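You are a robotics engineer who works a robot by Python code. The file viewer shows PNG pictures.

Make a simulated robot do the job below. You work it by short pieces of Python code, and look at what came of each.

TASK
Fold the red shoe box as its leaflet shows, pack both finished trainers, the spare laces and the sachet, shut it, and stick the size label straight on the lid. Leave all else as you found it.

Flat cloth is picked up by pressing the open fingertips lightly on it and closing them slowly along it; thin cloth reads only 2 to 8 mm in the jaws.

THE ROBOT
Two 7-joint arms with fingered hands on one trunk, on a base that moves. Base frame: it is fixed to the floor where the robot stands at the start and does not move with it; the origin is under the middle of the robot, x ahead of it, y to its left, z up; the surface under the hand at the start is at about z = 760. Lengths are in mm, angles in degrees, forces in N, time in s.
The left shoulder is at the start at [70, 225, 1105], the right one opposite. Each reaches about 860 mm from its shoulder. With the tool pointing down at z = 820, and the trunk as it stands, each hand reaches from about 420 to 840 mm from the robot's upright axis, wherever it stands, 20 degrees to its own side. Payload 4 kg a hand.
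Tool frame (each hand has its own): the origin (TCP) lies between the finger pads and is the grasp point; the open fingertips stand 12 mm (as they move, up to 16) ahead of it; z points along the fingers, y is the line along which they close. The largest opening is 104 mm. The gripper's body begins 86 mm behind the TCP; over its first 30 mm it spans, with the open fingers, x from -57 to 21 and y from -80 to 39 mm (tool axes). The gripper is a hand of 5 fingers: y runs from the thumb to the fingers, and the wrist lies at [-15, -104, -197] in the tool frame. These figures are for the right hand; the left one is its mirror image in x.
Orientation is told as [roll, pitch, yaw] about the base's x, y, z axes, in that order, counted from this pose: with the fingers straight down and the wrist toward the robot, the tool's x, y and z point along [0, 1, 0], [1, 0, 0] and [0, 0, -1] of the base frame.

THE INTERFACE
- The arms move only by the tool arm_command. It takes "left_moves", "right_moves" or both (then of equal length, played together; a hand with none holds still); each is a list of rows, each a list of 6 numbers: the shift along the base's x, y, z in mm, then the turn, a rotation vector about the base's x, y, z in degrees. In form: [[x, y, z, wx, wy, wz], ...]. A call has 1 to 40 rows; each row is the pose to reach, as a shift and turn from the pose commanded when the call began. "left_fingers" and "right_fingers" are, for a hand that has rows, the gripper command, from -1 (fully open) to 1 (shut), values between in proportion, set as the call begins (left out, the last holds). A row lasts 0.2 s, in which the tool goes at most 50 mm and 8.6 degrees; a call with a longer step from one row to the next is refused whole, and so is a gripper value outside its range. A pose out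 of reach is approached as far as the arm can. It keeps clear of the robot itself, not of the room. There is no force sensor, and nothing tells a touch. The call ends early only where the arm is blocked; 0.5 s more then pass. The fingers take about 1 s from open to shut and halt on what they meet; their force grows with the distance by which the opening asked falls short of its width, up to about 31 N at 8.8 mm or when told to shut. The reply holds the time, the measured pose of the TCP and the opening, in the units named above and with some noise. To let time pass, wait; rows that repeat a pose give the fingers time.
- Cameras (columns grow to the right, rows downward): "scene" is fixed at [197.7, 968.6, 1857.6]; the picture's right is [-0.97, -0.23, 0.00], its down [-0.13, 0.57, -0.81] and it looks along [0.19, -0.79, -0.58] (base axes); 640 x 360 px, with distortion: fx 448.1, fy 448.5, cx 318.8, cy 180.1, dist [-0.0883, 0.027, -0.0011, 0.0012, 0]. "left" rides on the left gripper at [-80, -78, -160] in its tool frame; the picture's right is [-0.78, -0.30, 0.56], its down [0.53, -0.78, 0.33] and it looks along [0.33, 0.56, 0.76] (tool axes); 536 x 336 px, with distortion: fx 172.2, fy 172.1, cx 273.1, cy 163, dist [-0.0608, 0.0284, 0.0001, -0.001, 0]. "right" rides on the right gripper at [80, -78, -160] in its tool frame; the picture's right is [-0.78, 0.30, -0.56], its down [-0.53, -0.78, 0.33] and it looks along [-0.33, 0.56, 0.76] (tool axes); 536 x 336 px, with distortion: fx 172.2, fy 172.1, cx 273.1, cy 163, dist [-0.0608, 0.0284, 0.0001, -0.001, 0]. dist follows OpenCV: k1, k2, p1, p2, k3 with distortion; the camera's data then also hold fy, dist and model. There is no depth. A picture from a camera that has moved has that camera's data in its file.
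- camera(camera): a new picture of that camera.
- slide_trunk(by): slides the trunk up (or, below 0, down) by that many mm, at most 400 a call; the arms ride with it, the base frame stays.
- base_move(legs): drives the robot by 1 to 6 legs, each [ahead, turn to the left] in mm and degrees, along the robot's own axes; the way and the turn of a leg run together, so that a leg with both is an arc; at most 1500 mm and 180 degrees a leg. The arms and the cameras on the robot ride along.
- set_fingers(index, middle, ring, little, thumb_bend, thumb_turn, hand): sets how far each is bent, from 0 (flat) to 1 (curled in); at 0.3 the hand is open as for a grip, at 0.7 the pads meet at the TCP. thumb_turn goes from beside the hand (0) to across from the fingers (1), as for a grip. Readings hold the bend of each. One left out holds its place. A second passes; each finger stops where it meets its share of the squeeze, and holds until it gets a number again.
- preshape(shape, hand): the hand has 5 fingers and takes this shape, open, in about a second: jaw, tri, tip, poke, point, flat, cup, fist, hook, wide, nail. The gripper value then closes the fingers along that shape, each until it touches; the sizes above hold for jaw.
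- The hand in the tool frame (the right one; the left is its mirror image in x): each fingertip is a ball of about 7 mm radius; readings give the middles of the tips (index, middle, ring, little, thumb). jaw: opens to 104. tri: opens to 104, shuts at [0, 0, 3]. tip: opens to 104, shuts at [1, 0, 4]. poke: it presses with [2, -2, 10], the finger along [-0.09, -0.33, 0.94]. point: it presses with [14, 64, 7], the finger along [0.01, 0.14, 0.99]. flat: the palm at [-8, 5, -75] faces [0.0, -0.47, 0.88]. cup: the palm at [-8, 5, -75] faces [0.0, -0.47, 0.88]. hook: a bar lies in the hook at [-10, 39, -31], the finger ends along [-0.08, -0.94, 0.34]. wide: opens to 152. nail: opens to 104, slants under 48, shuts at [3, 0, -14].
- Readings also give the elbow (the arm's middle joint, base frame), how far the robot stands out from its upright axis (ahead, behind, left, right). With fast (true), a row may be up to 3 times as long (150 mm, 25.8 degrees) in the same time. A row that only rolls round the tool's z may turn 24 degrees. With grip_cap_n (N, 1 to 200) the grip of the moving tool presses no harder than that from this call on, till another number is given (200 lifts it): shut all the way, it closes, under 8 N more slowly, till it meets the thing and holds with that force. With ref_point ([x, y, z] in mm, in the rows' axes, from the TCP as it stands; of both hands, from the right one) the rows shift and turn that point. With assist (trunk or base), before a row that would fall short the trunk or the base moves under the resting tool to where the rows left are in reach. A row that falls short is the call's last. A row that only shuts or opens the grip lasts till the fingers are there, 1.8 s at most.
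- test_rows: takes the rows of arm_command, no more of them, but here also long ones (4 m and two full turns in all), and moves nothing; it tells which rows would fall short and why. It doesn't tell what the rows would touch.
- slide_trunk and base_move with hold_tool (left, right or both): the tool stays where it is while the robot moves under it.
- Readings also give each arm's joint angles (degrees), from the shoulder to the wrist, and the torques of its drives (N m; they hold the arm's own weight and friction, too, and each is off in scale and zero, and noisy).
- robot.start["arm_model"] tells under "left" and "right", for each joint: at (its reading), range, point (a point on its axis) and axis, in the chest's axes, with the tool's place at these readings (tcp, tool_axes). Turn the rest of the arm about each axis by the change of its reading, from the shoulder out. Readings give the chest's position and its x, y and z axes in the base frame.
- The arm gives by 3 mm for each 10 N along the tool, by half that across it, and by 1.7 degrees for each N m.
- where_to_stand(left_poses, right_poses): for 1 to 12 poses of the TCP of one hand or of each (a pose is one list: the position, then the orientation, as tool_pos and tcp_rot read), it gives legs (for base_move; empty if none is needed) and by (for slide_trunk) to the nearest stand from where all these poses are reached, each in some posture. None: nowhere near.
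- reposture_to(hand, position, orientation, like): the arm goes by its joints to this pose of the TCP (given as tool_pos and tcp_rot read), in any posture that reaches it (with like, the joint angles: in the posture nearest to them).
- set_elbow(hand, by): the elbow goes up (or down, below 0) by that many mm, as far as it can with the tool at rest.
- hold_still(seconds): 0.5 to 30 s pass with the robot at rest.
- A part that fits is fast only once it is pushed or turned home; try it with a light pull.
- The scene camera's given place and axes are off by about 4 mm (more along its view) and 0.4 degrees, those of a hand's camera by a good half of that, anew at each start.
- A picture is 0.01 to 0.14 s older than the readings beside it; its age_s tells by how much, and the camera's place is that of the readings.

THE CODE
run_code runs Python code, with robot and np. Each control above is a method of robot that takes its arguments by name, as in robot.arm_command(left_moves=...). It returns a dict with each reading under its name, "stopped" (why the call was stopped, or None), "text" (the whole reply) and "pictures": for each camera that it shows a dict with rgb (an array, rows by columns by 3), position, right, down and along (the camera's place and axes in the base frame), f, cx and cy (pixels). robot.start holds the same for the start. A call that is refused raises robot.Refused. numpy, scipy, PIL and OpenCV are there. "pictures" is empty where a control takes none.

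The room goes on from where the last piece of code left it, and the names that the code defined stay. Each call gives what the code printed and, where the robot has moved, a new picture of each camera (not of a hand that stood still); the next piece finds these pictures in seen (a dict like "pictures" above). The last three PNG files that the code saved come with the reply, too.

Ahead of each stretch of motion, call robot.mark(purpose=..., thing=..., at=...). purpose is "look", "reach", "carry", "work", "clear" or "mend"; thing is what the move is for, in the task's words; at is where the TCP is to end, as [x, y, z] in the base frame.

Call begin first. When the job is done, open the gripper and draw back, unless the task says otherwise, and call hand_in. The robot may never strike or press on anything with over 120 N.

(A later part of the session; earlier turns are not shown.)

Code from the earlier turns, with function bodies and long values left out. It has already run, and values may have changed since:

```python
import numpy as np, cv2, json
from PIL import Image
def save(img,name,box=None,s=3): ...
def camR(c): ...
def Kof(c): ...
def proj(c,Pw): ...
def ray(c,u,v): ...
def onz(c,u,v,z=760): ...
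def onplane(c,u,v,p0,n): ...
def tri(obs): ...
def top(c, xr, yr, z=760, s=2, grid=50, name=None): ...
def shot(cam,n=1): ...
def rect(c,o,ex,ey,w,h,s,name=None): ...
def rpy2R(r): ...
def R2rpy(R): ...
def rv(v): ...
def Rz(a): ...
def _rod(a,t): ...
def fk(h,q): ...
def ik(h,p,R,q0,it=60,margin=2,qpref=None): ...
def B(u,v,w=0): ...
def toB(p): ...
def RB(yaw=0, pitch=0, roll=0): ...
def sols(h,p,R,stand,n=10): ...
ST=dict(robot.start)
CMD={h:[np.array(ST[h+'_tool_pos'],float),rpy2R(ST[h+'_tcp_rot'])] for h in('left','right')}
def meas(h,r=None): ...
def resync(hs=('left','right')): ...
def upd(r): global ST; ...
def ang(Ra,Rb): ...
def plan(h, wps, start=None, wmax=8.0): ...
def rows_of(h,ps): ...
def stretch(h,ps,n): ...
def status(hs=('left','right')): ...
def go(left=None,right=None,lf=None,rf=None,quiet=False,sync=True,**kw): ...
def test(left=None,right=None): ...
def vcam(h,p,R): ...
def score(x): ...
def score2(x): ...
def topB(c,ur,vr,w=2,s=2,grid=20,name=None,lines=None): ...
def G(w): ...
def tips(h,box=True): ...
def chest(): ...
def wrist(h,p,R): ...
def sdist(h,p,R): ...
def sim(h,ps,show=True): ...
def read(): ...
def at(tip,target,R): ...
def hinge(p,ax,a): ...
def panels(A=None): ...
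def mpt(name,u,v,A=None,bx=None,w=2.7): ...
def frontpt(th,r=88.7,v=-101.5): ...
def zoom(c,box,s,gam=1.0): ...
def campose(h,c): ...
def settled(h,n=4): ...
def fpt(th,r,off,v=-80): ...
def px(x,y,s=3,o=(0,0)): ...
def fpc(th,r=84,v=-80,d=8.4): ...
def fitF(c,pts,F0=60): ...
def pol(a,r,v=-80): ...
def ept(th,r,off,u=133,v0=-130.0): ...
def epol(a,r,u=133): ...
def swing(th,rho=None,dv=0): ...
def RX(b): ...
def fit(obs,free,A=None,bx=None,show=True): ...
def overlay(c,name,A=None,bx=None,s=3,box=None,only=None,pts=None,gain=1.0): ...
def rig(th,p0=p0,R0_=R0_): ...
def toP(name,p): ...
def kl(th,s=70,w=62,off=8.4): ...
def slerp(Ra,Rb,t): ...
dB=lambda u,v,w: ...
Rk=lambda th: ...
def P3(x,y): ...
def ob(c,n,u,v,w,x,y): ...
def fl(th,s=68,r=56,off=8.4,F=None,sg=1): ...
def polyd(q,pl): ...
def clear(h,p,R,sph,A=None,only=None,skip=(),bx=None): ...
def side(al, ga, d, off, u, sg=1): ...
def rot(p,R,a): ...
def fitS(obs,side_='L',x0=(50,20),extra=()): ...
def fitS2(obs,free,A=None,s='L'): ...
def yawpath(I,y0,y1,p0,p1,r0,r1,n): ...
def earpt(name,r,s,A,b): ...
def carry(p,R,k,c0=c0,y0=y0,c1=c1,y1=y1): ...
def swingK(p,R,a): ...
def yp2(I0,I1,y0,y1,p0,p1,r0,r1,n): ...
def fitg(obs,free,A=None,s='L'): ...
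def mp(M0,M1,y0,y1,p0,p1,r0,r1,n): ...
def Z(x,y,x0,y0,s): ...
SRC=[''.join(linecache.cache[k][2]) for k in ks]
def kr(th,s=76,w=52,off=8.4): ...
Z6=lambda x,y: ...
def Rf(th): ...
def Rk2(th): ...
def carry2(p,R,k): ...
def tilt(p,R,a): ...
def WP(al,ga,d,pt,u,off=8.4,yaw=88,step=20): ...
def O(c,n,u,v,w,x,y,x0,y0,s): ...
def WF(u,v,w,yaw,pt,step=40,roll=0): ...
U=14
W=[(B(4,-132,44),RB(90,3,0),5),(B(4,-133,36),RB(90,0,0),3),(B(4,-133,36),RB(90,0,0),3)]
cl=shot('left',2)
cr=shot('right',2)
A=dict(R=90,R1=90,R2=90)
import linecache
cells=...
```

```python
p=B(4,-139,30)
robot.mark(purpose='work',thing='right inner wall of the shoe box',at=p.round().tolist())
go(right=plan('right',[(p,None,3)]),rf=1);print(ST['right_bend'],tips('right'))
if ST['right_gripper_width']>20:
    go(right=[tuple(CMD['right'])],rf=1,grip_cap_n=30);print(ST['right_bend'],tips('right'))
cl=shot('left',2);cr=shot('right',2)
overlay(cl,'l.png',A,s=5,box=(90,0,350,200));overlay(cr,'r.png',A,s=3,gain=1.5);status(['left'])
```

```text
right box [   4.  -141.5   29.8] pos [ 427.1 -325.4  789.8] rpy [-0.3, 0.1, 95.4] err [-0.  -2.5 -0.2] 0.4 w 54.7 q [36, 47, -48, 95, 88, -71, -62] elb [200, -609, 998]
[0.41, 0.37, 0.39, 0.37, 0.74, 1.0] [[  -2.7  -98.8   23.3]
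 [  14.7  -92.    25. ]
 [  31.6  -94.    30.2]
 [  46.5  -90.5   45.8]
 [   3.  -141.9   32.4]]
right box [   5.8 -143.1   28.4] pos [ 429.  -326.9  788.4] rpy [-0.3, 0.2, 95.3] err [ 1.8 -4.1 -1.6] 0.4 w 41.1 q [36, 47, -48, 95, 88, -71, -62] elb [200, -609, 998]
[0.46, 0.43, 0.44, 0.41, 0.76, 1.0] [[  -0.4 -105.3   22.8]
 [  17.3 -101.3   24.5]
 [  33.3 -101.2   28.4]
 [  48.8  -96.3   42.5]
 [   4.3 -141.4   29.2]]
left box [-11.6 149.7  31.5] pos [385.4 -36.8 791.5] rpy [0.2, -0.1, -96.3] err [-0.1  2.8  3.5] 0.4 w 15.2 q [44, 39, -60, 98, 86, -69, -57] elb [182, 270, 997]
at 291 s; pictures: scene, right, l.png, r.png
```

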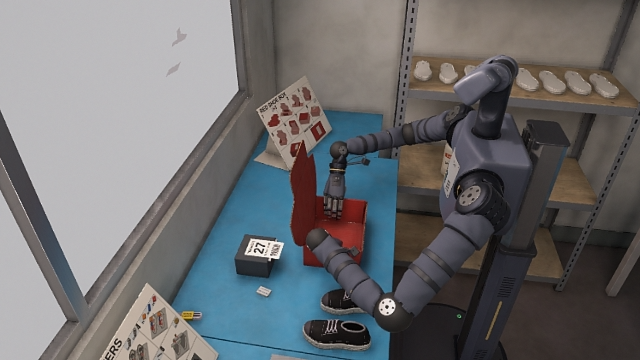

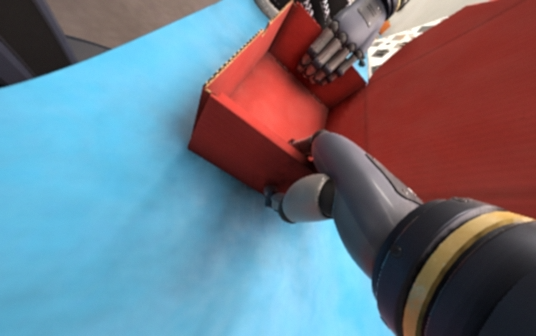

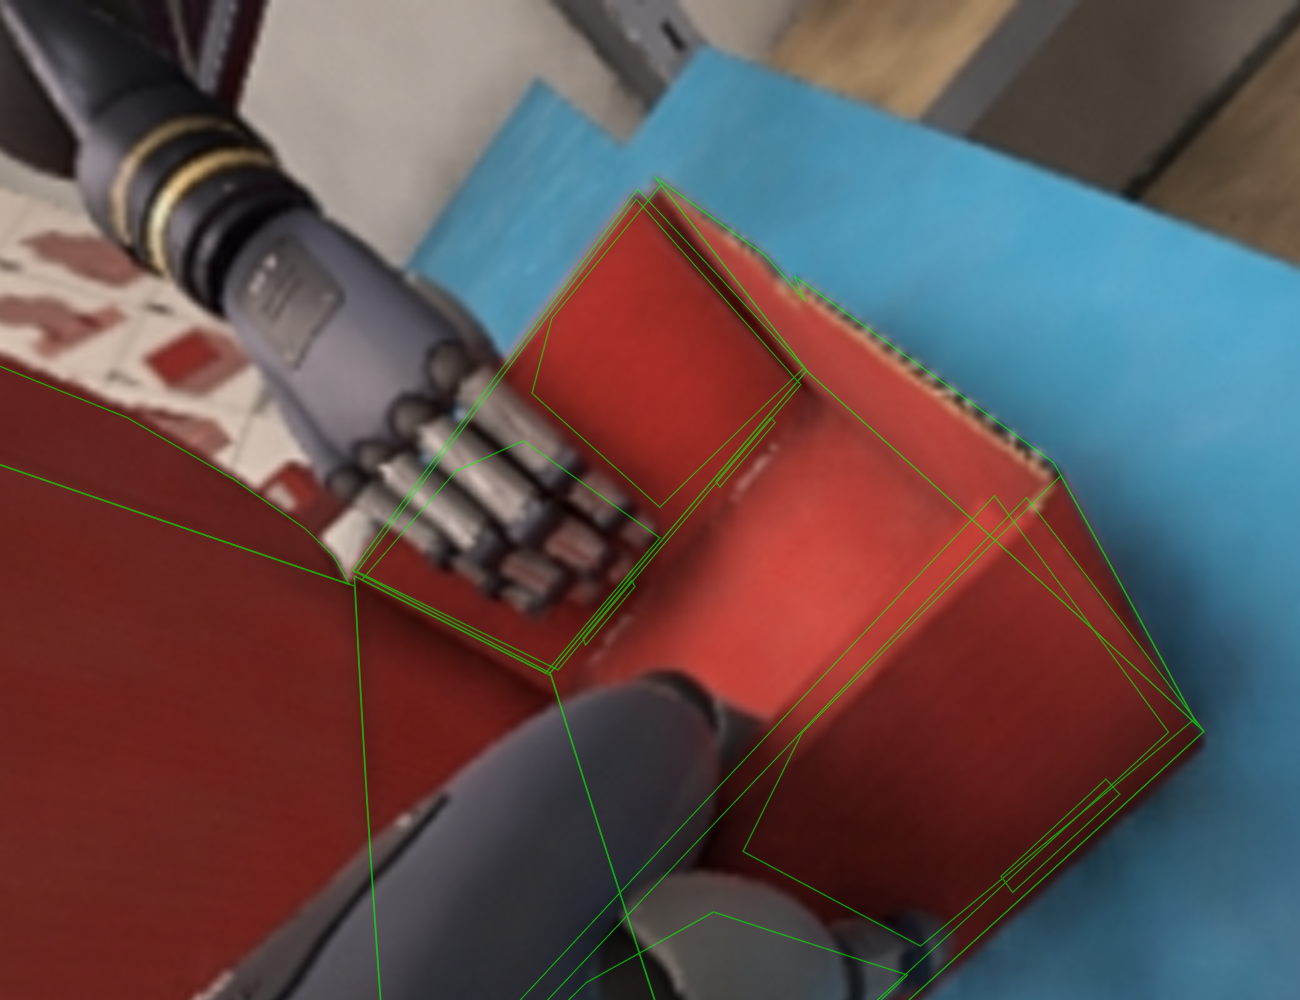

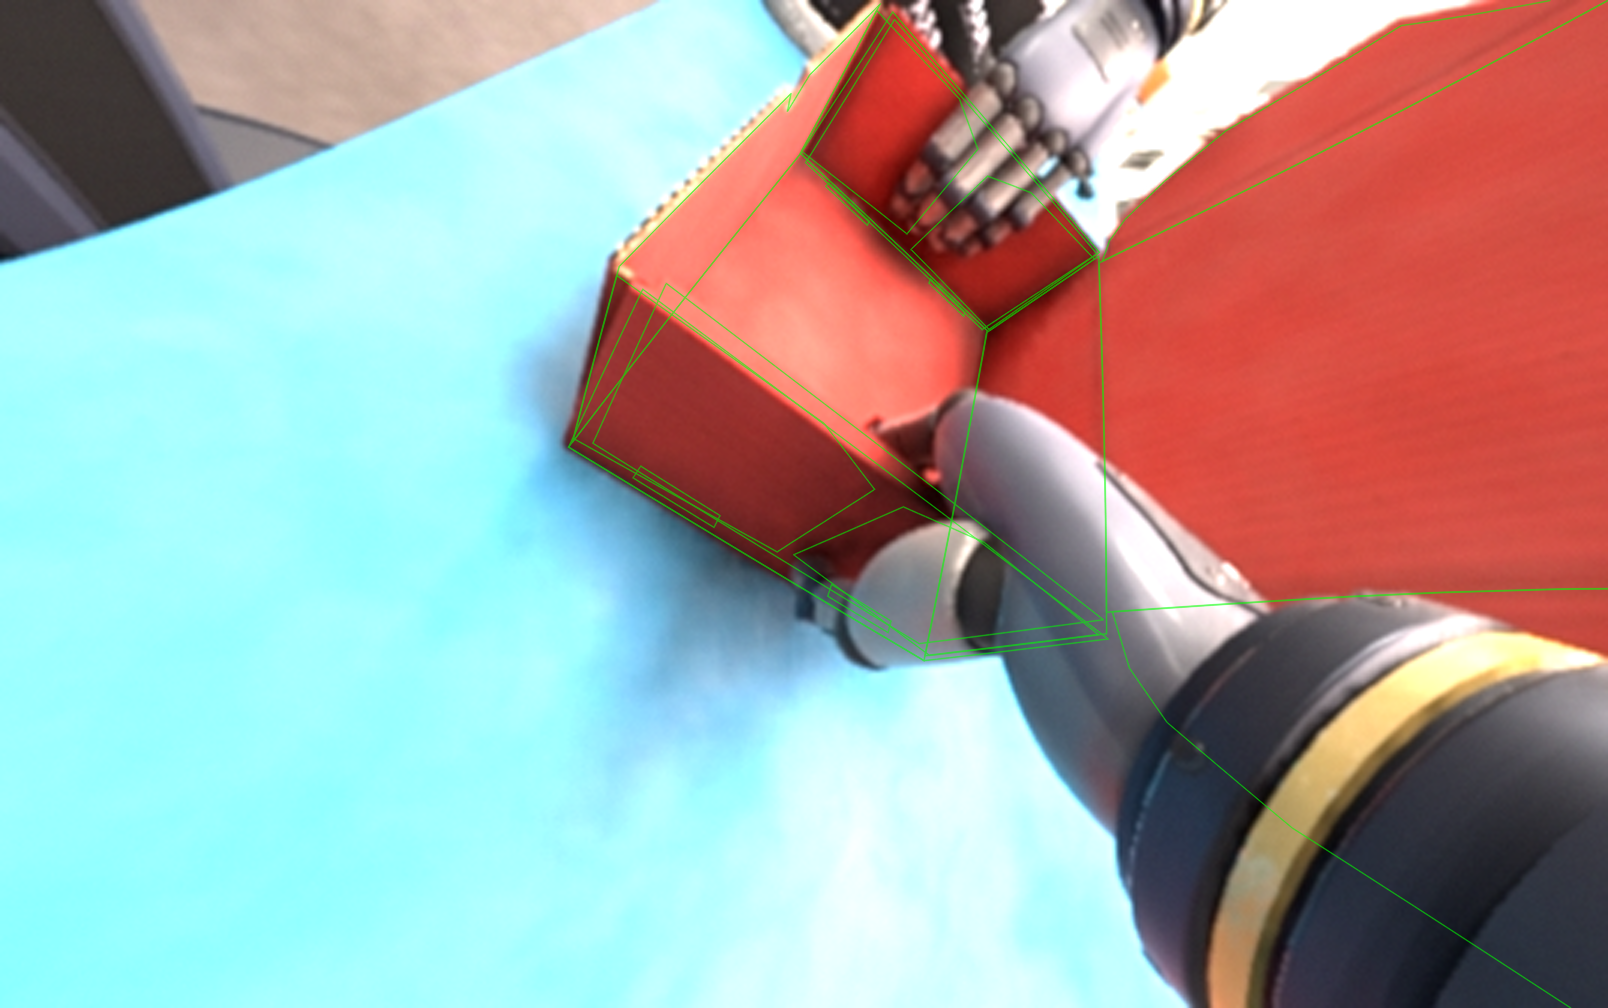

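```python
p=B(4,-144,31)
robot.mark(purpose='work',thing='right inner wall of the shoe box',at=p.round().tolist())
go(right=plan('right',[(p,None,2)]),rf=1);print(ST['right_bend'],tips('right'))
if ST['right_gripper_width']>18:
    go(right=[tuple(CMD['right'])],rf=1,grip_cap_n=31);print(ST['right_bend'],tips('right'))
cl=shot('left',2);cr=shot('right',2)
overlay(cl,'l.png',A,s=5,box=(90,0,350,200));overlay(cr,'r.png',A,s=3,gain=1.5);status(['left']);print(ST['text'][:80])
```

```text
right box [   3.3 -147.    32.1] pos [ 426.9 -331.   792.1] rpy [-0.3, 0.7, 95.4] err [-0.7 -3.   1.1] 0.8 w 15.1 q [36, 48, -47, 95, 88, -72, -62] elb [199, -610, 999]
[0.56, 0.55, 0.54, 0.48, 0.71, 1.0] [[  -3.5 -120.1   28.9]
 [  13.6 -118.3   29.5]
 [  31.1 -119.7   32.8]
 [  44.9 -108.6   44.4]
 [   3.5 -138.8   31.9]]
left box [-10.  149.2  32.3] pos [387.  -37.2 792.3] rpy [0.2, -0.1, -96.3] err [1.5 2.3 4.3] 0.4 w 15.1 q [44, 39, -60, 98, 86, -69, -58] elb [182, 270, 997]
time_s: 291.9
left_tool_pos: [387.0, -37.2, 792.3]
left_tcp_rot: [0.2, -0.1, -96
at 292 s; pictures: scene, right, l.png, r.png
```

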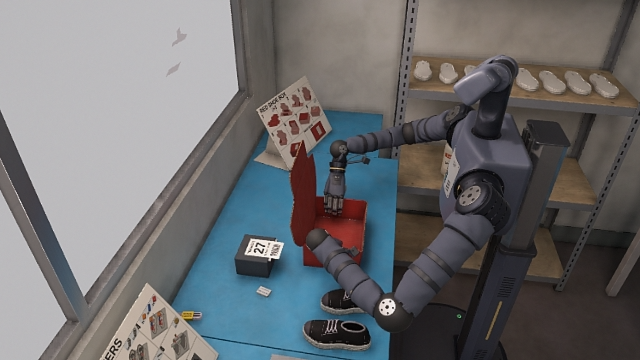

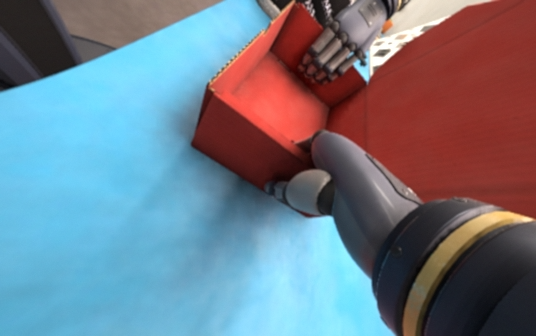

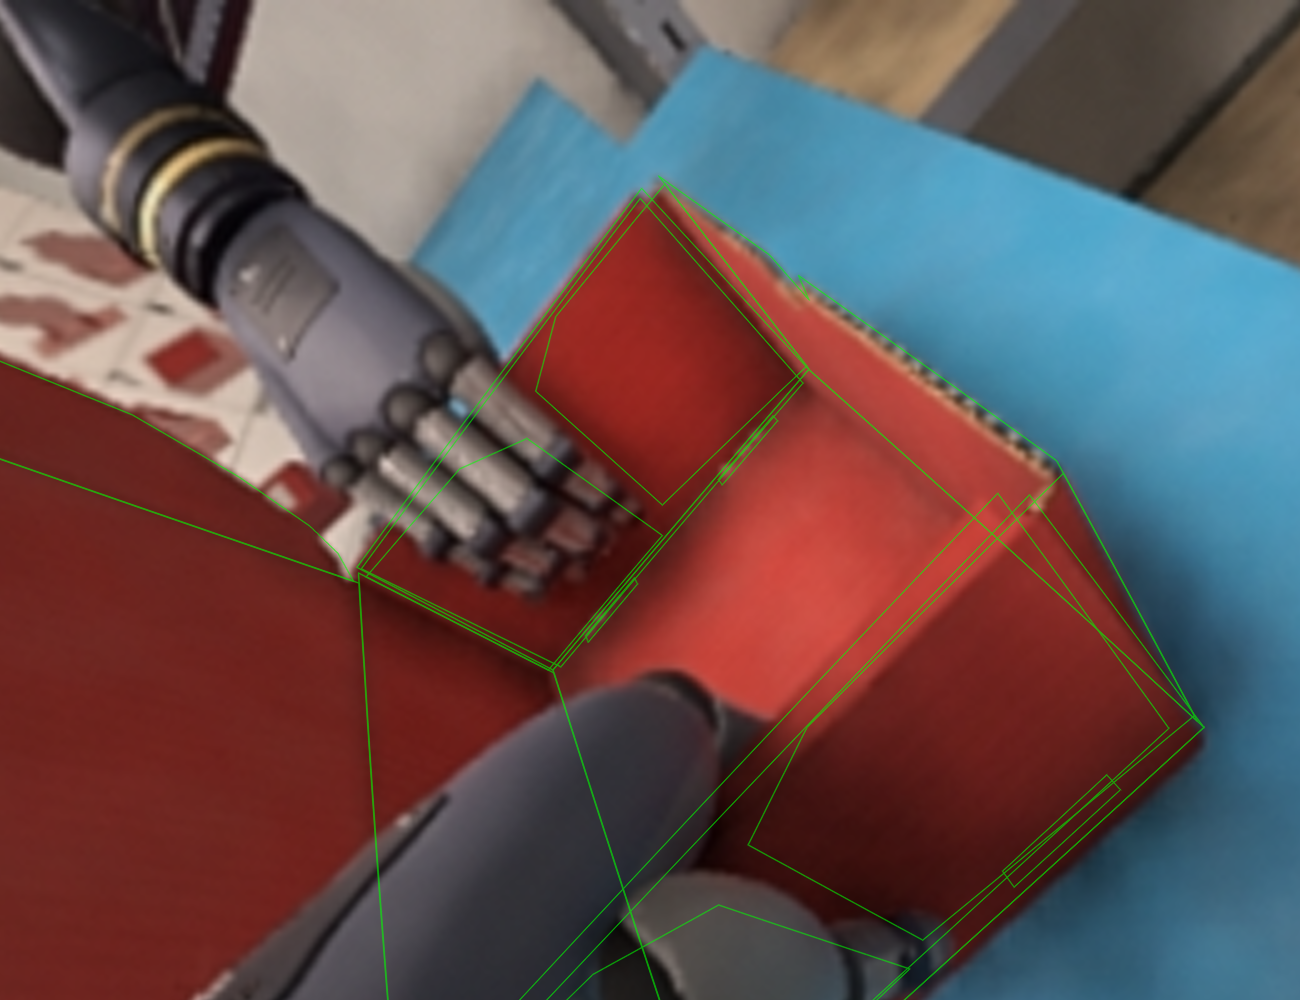

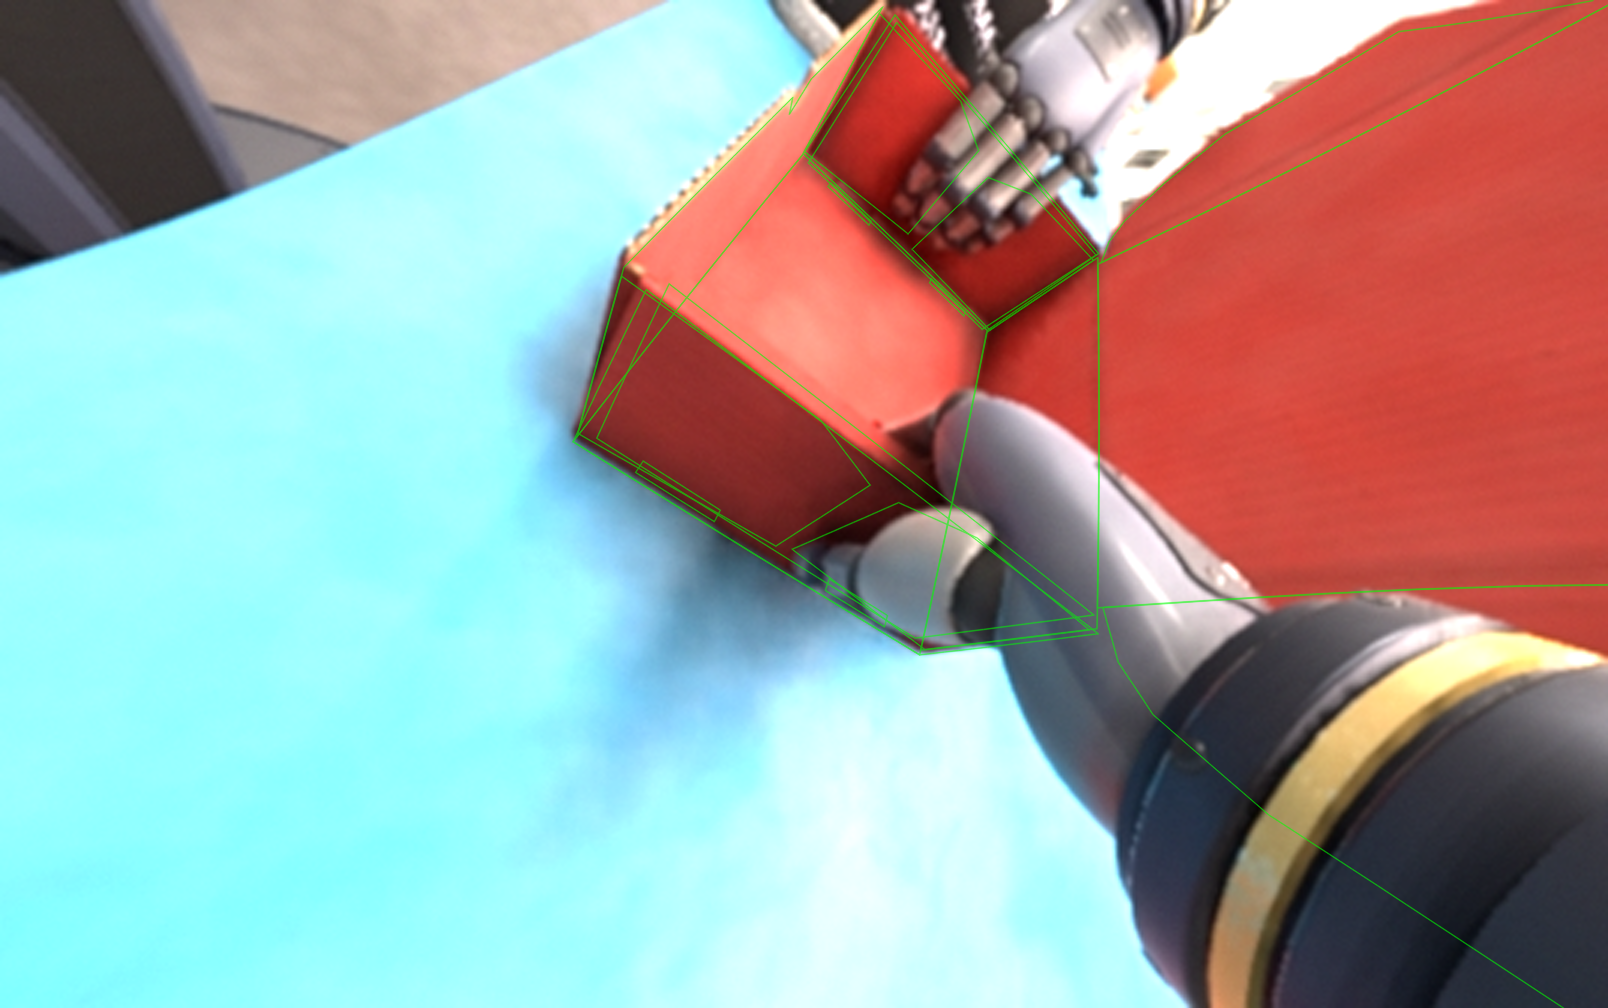

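```python
pr_=CMD['right'][0]+dB(0,-3,-5);pl_=CMD['left'][0]+dB(0,2,-1)
robot.mark(purpose='work',thing='tabs of the inner walls into their slots',at=pr_.round().tolist())
go(left=plan('left',[(pl_,None,2)]),right=plan('right',[(pr_,None,3)]))
print(ST['text'][:60],[l for l in ST['text'].split('\n') if 'lick' in l or 'sound' in l or 'hear' in l])
cl=shot('left',6);cr=shot('right',6);cs=shot('scene',6)
Image.fromarray(zoom(cl,(180,50,290,150),10,0.8)).save('l.png');Image.fromarray(zoom(cr,(250,20,380,130),10,0.8)).save('r.png');Image.fromarray(zoom(cs,(290,185,380,275),11,0.8)).save('s.png')
```

```text
left box [-10.3 149.5  32. ] pos [386.7 -36.9 792. ] rpy [0.4, -0.3, -96.2] err [1.2 0.6 5. ] 0.6 w 15.1 q [44, 40, -60, 98, 86, -68, -58] elb [177, 271, 993]
right box [   3.7 -147.1   31.7] pos [ 427.3 -331.   791.7] rpy [-0.4, 0.6, 96.0] err [-0.3 -0.1  5.7] 1.1 w 15.0 q [36, 48, -47, 95, 89, -72, -63] elb [198, -608, 999]
time_s: 292.8
left_tool_pos: [386.7, -36.9, 792.0]
left_tcp_ []
at 293 s; pictures: scene, l.png, r.png, s.png
```

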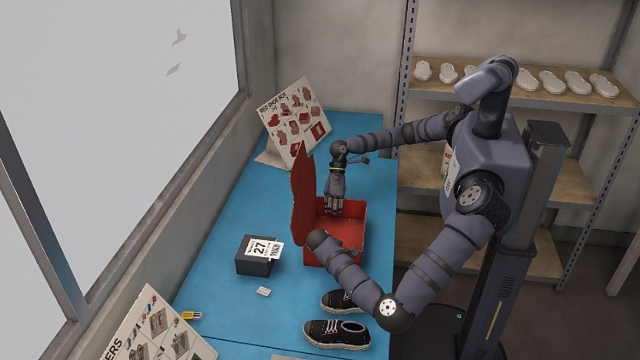

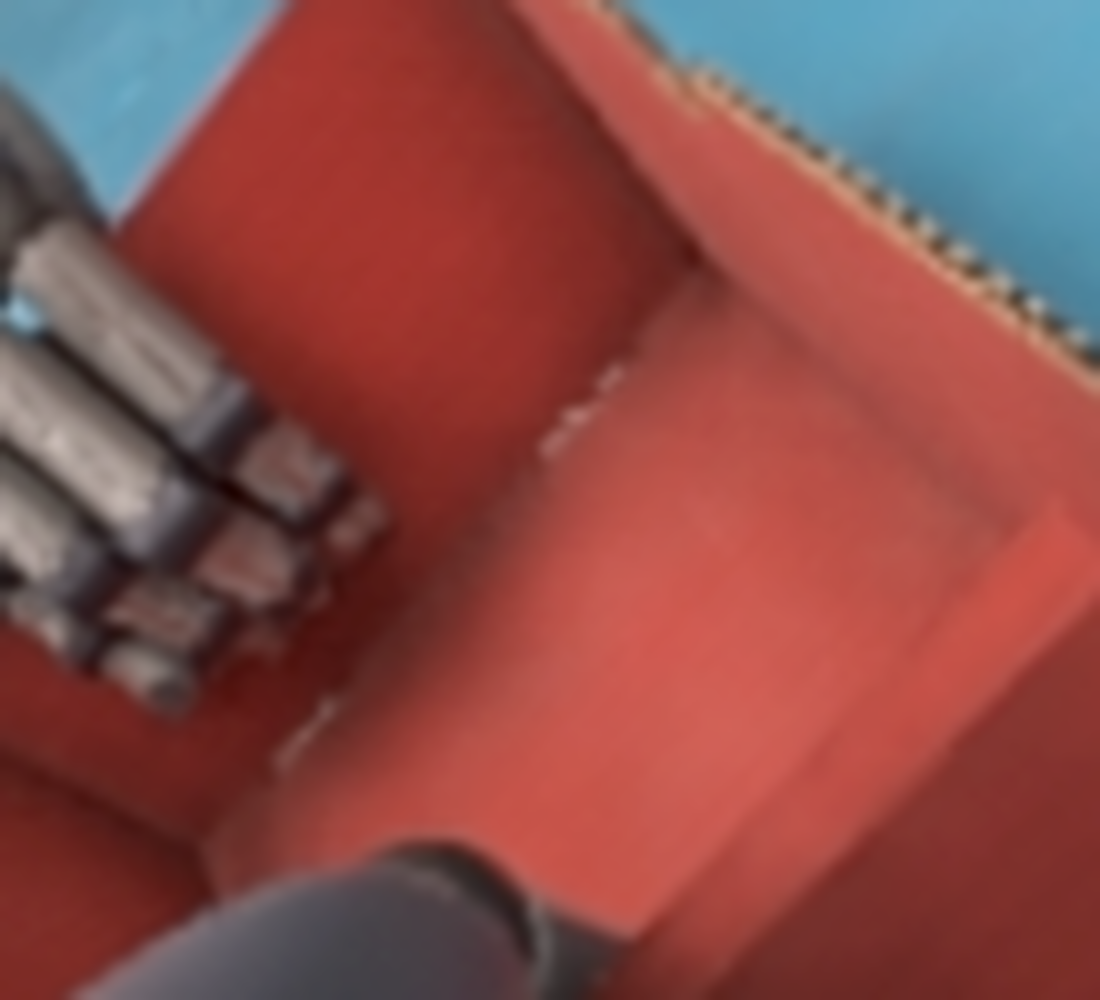

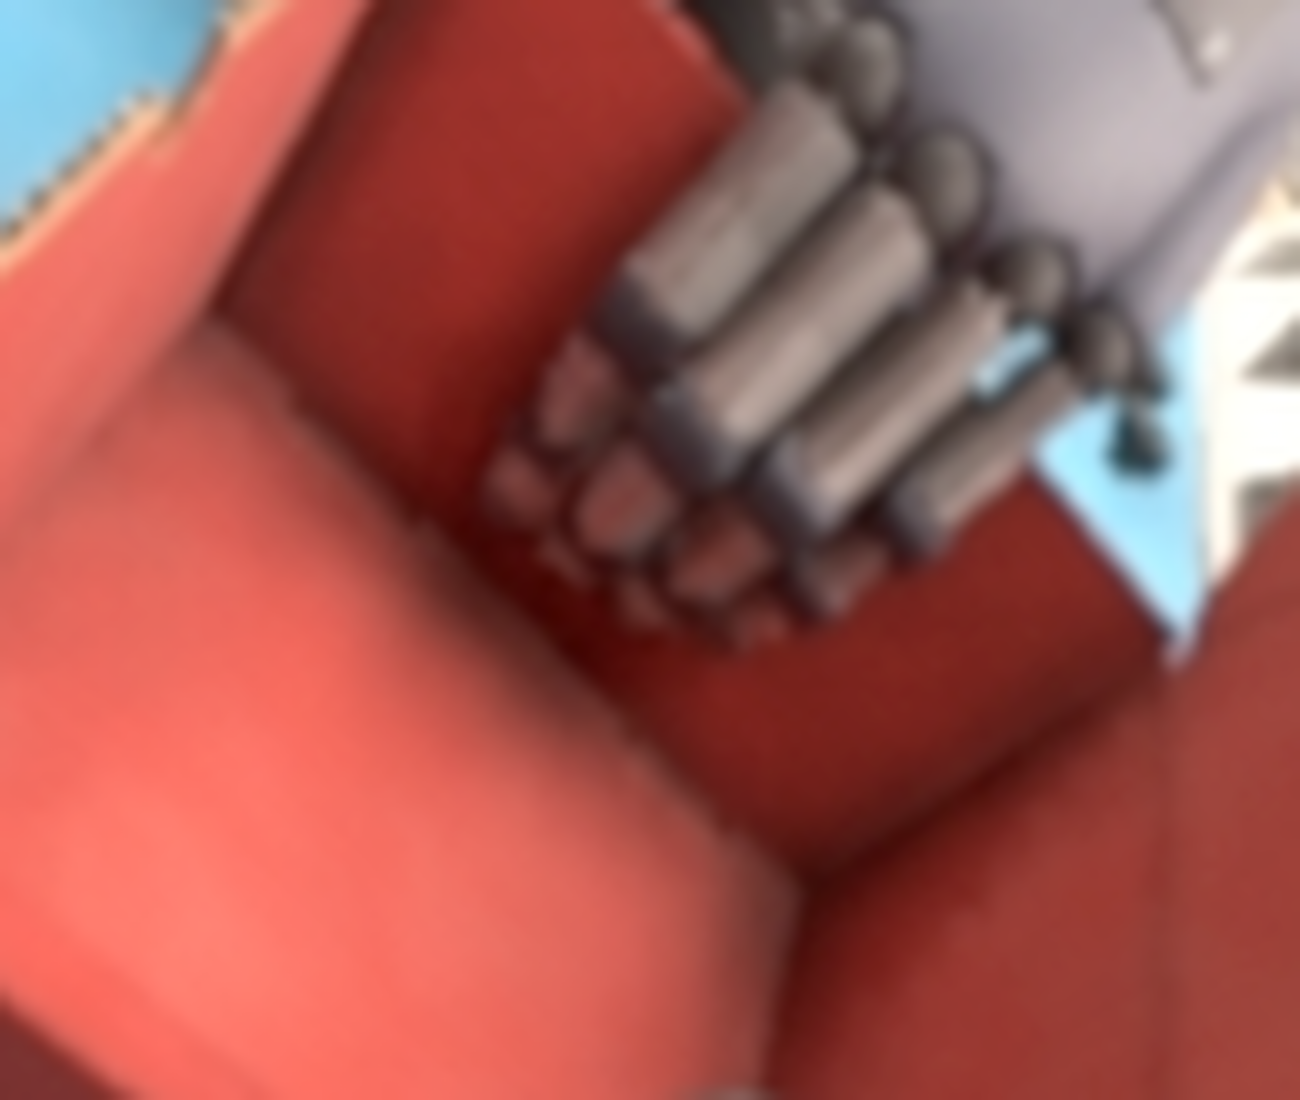

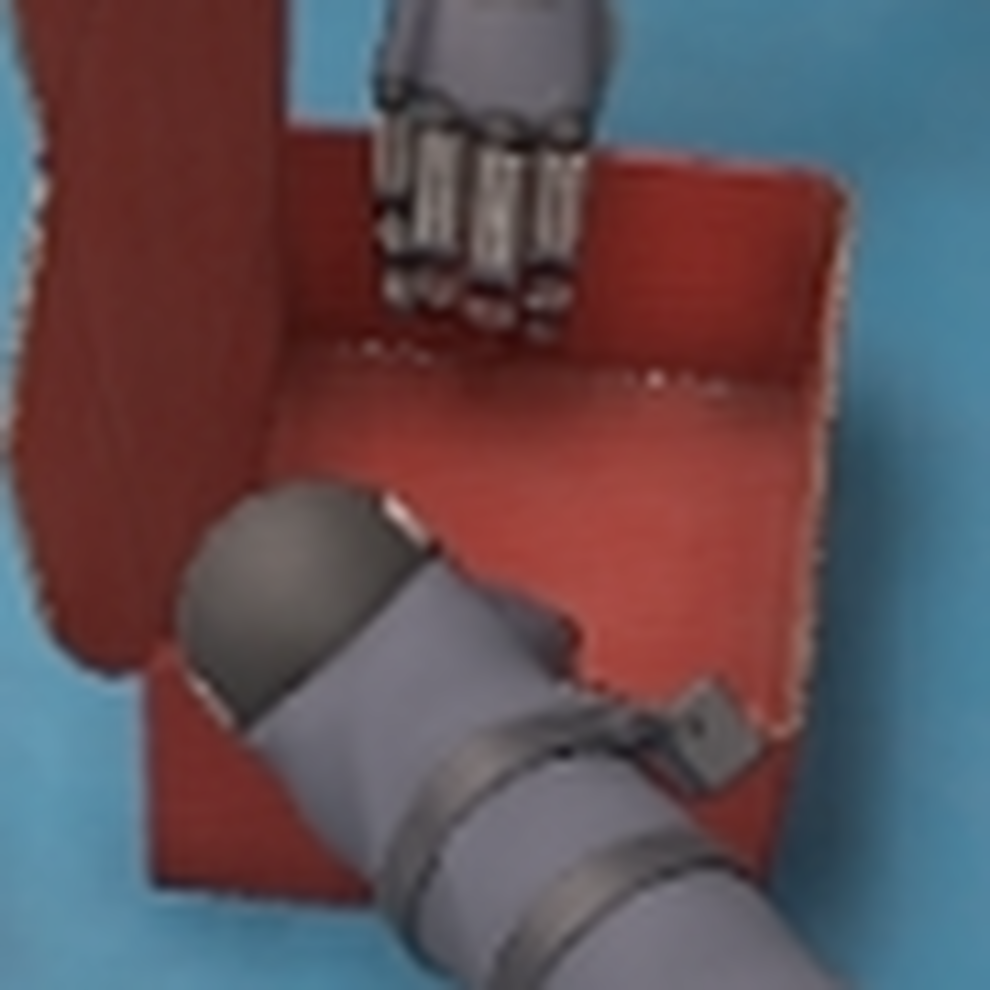

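```python
pr_=CMD['right'][0]+dB(0,-1,-6)
robot.mark(purpose='work',thing='tabs of the right inner wall into their slots',at=pr_.round().tolist())
go(right=plan('right',[(pr_,None,3)]));print(tips('right'),ST['right_bend'])
cl2=shot('left',6);cs=shot('scene',6)
Image.fromarray(np.hstack([zoom(cl,(190,70,260,140),10,0.8),zoom(cl2,(190,70,260,140),10,0.8)])).save('l.png');Image.fromarray(zoom(cs,(290,185,380,275),11,0.8)).save('s.png')
```

```text
right box [   4.9 -147.4   29.9] pos [ 428.5 -331.2  789.9] rpy [-0.9, 0.5, 96.3] err [0.9 0.6 9.9] 1.5 w 14.9 q [36, 48, -47, 95, 89, -71, -64] elb [200, -609, 998]
[[  -2.3 -120.5   26.8]
 [  14.7 -118.5   27.5]
 [  32.  -118.7   31.2]
 [  47.4 -103.2   43.3]
 [   3.7 -138.2   30.3]] [0.55, 0.55, 0.55, 0.44, 0.7, 1.0]
at 294 s; pictures: scene, l.png, s.png
```

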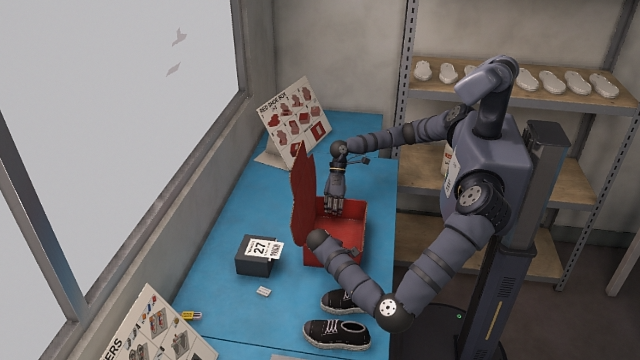

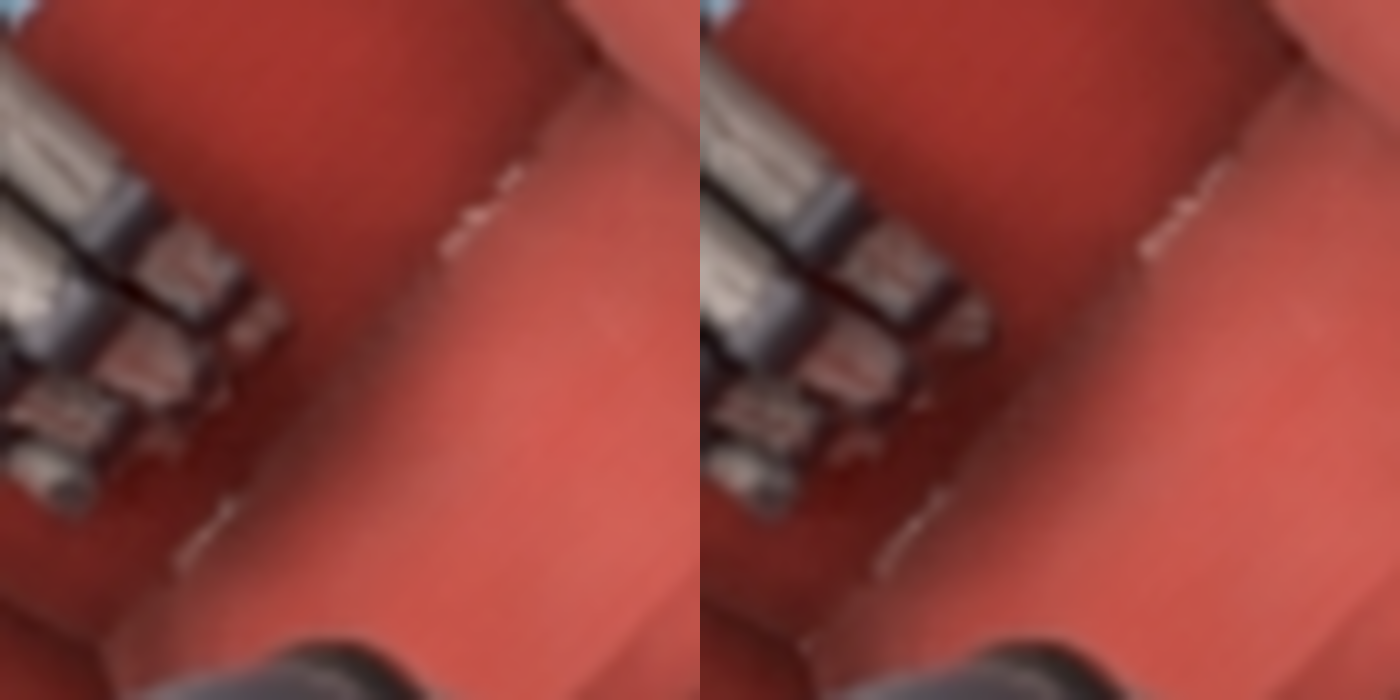

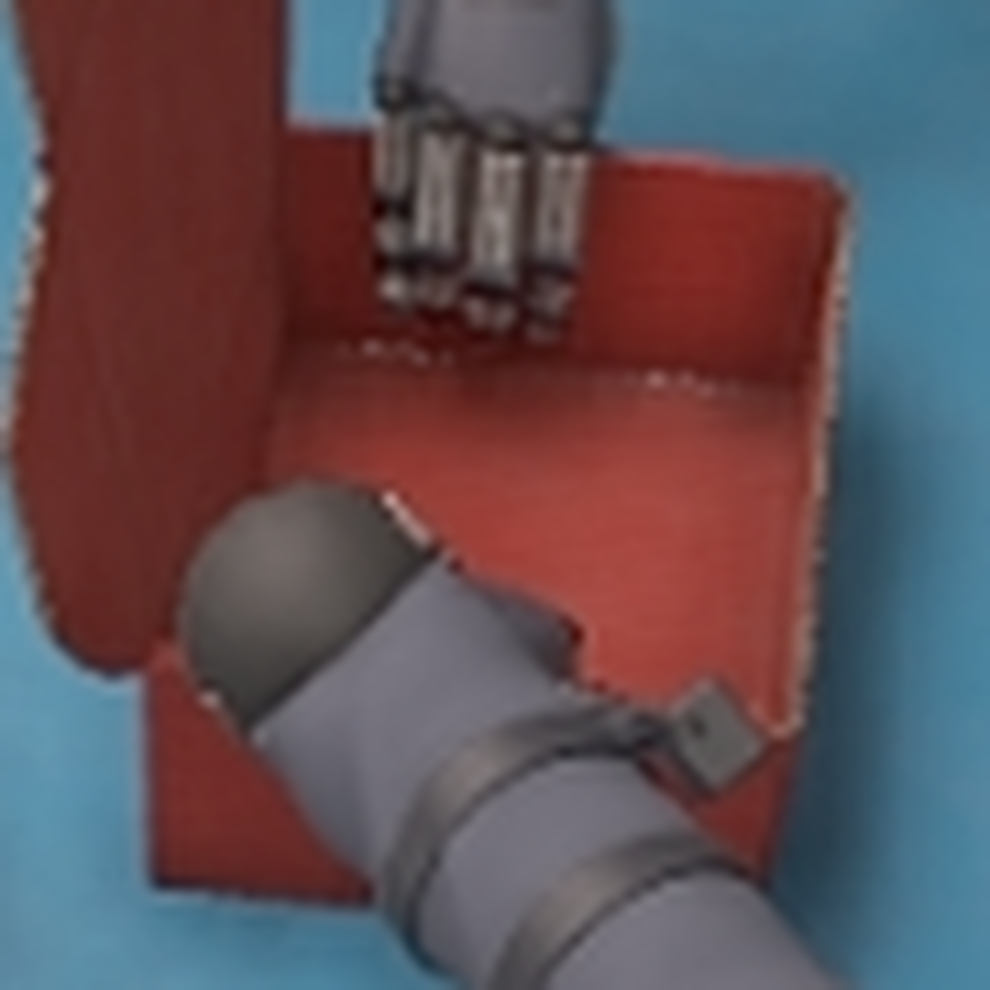

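```python
p=B(4,-144,34)
robot.mark(purpose='work',thing='right inner wall: check that the tabs hold',at=p.round().tolist())
go(right=plan('right',[(B(4,-147,30),None,10),(p,None,2)]),rf=G(58));print(tips('right'),ST['right_bend'])
cl2=shot('left',6);cs=shot('scene',6);cr2=shot('right',3)
Image.fromarray(np.hstack([zoom(cl,(170,30,270,150),7,0.8),zoom(cl2,(170,30,270,150),7,0.8)])).save('l.png');Image.fromarray(zoom(cs,(290,185,380,275),11,0.8)).save('s.png');overlay(cr2,'r.png',A,s=3,gain=1.5)
```

```text
right box [   6.7 -144.2   34.8] pos [ 430.  -327.9  794.8] rpy [-0.2, -0.1, 95.3] err [ 2.7 -0.2  0.8] 0.3 w 65.0 q [36, 47, -47, 95, 89, -72, -62] elb [200, -609, 998]
[[   0.7 -103.5   30.7]
 [  17.9 -101.3   30.1]
 [  35.  -103.5   35.4]
 [  49.6  -89.9   53.7]
 [   6.7 -181.3   30.9]] [0.44, 0.43, 0.44, 0.33, 0.47, 1.0]
at 295 s; pictures: scene, right, l.png, s.png, r.png
```

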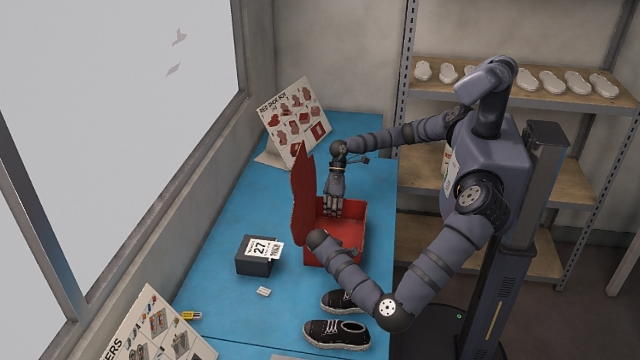

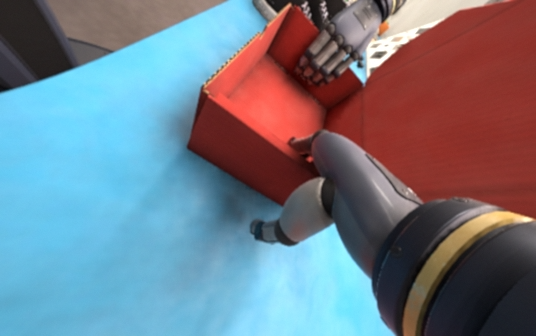

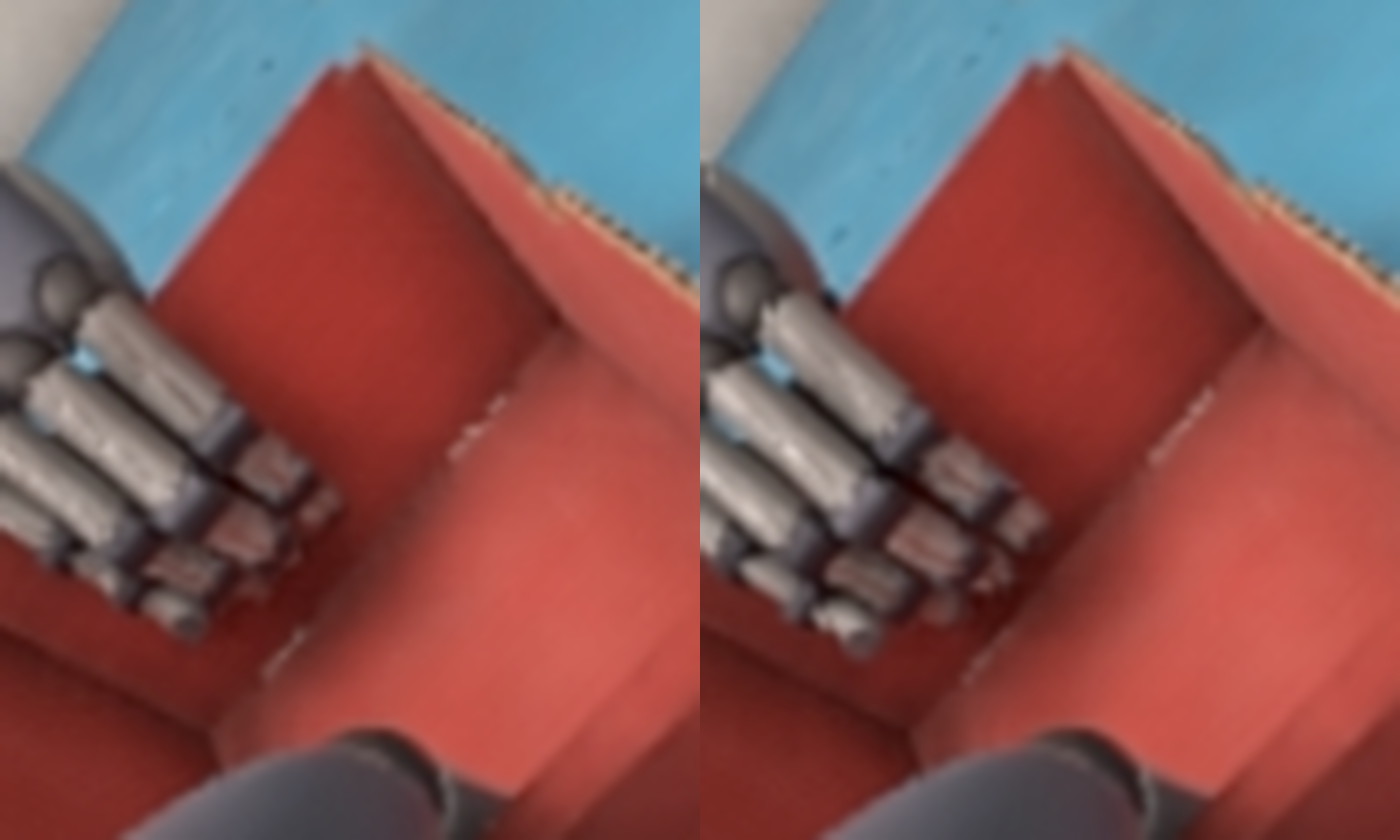

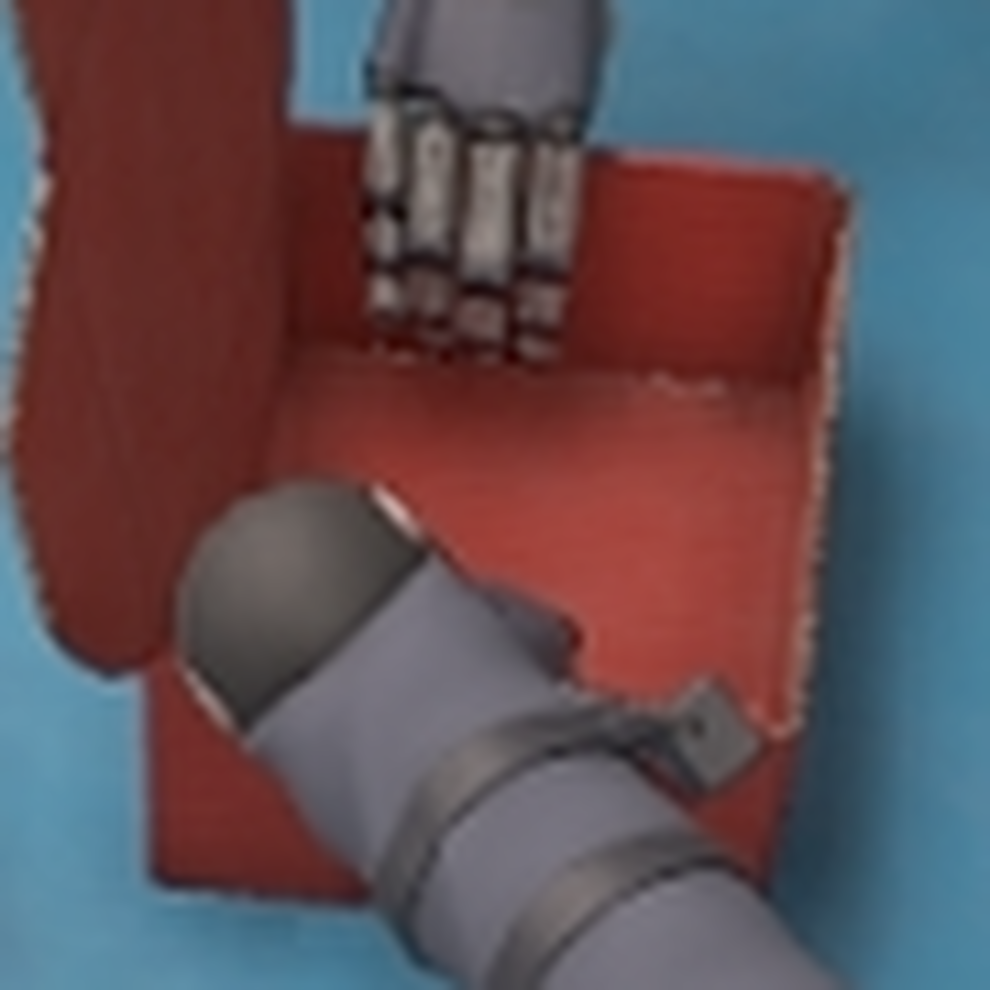

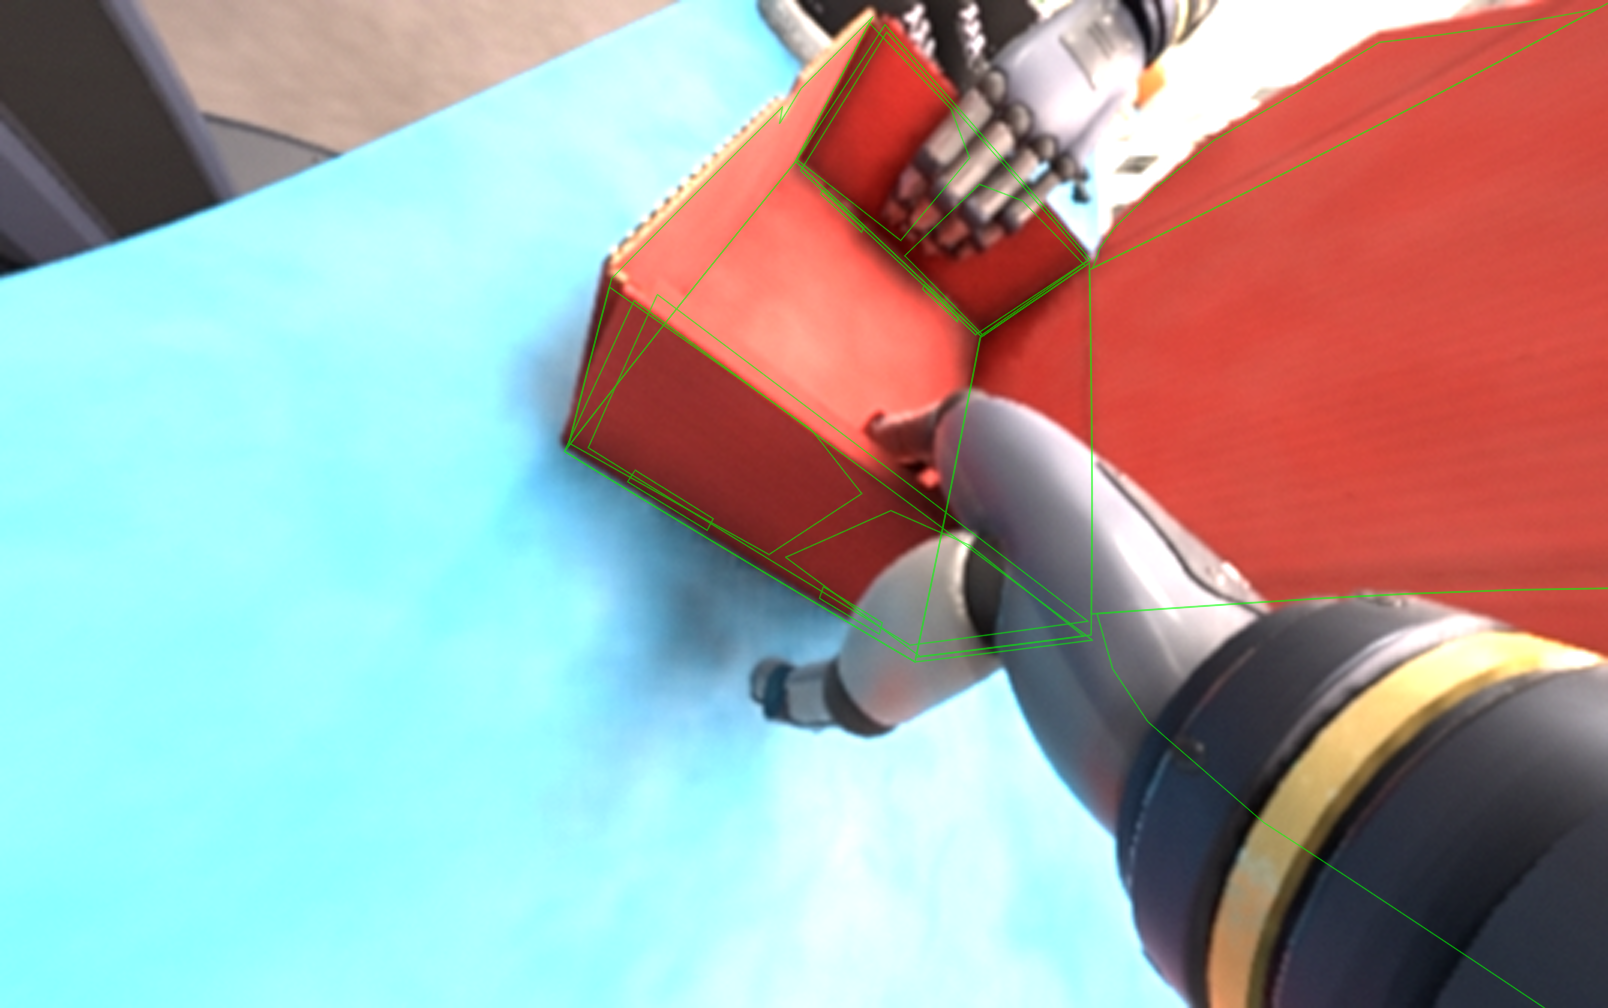

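```python
p=B(-10,146,35)
robot.mark(purpose='work',thing='left inner wall: check that the tabs hold',at=p.round().tolist())
go(left=plan('left',[(B(-10,149,31),None,10),(p,None,2)]),lf=G(62));print(tips('left'),ST['left_bend'])
cl3=shot('left',8);cr3=shot('right',8)
Image.fromarray(np.hstack([zoom(cr,(255,30,345,130),8,0.7),zoom(cr3,(255,30,345,130),8,0.7)])).save('r.png');Image.fromarray(np.hstack([zoom(cl2,(170,30,270,150),7,0.8),zoom(cl3,(170,30,270,150),7,0.8)])).save('l.png')
```

```text
left box [ -8.2 145.5  35.4] pos [389.1 -40.7 795.4] rpy [0.2, -0.1, -96.5] err [ 1.8 -0.5  0.4] 0.2 w 80.2 q [44, 39, -60, 98, 86, -69, -57] elb [182, 268, 996]
[[-24.6  93.2  31.6]
 [ -8.3  90.8  31.4]
 [  8.4  94.5  36.1]
 [ 24.2  90.1  50.2]
 [ -0.2 185.   32.5]] [0.32, 0.34, 0.4, 0.41, 0.45, 0.99]
at 298 s; pictures: scene, right, left, r.png, l.png
```

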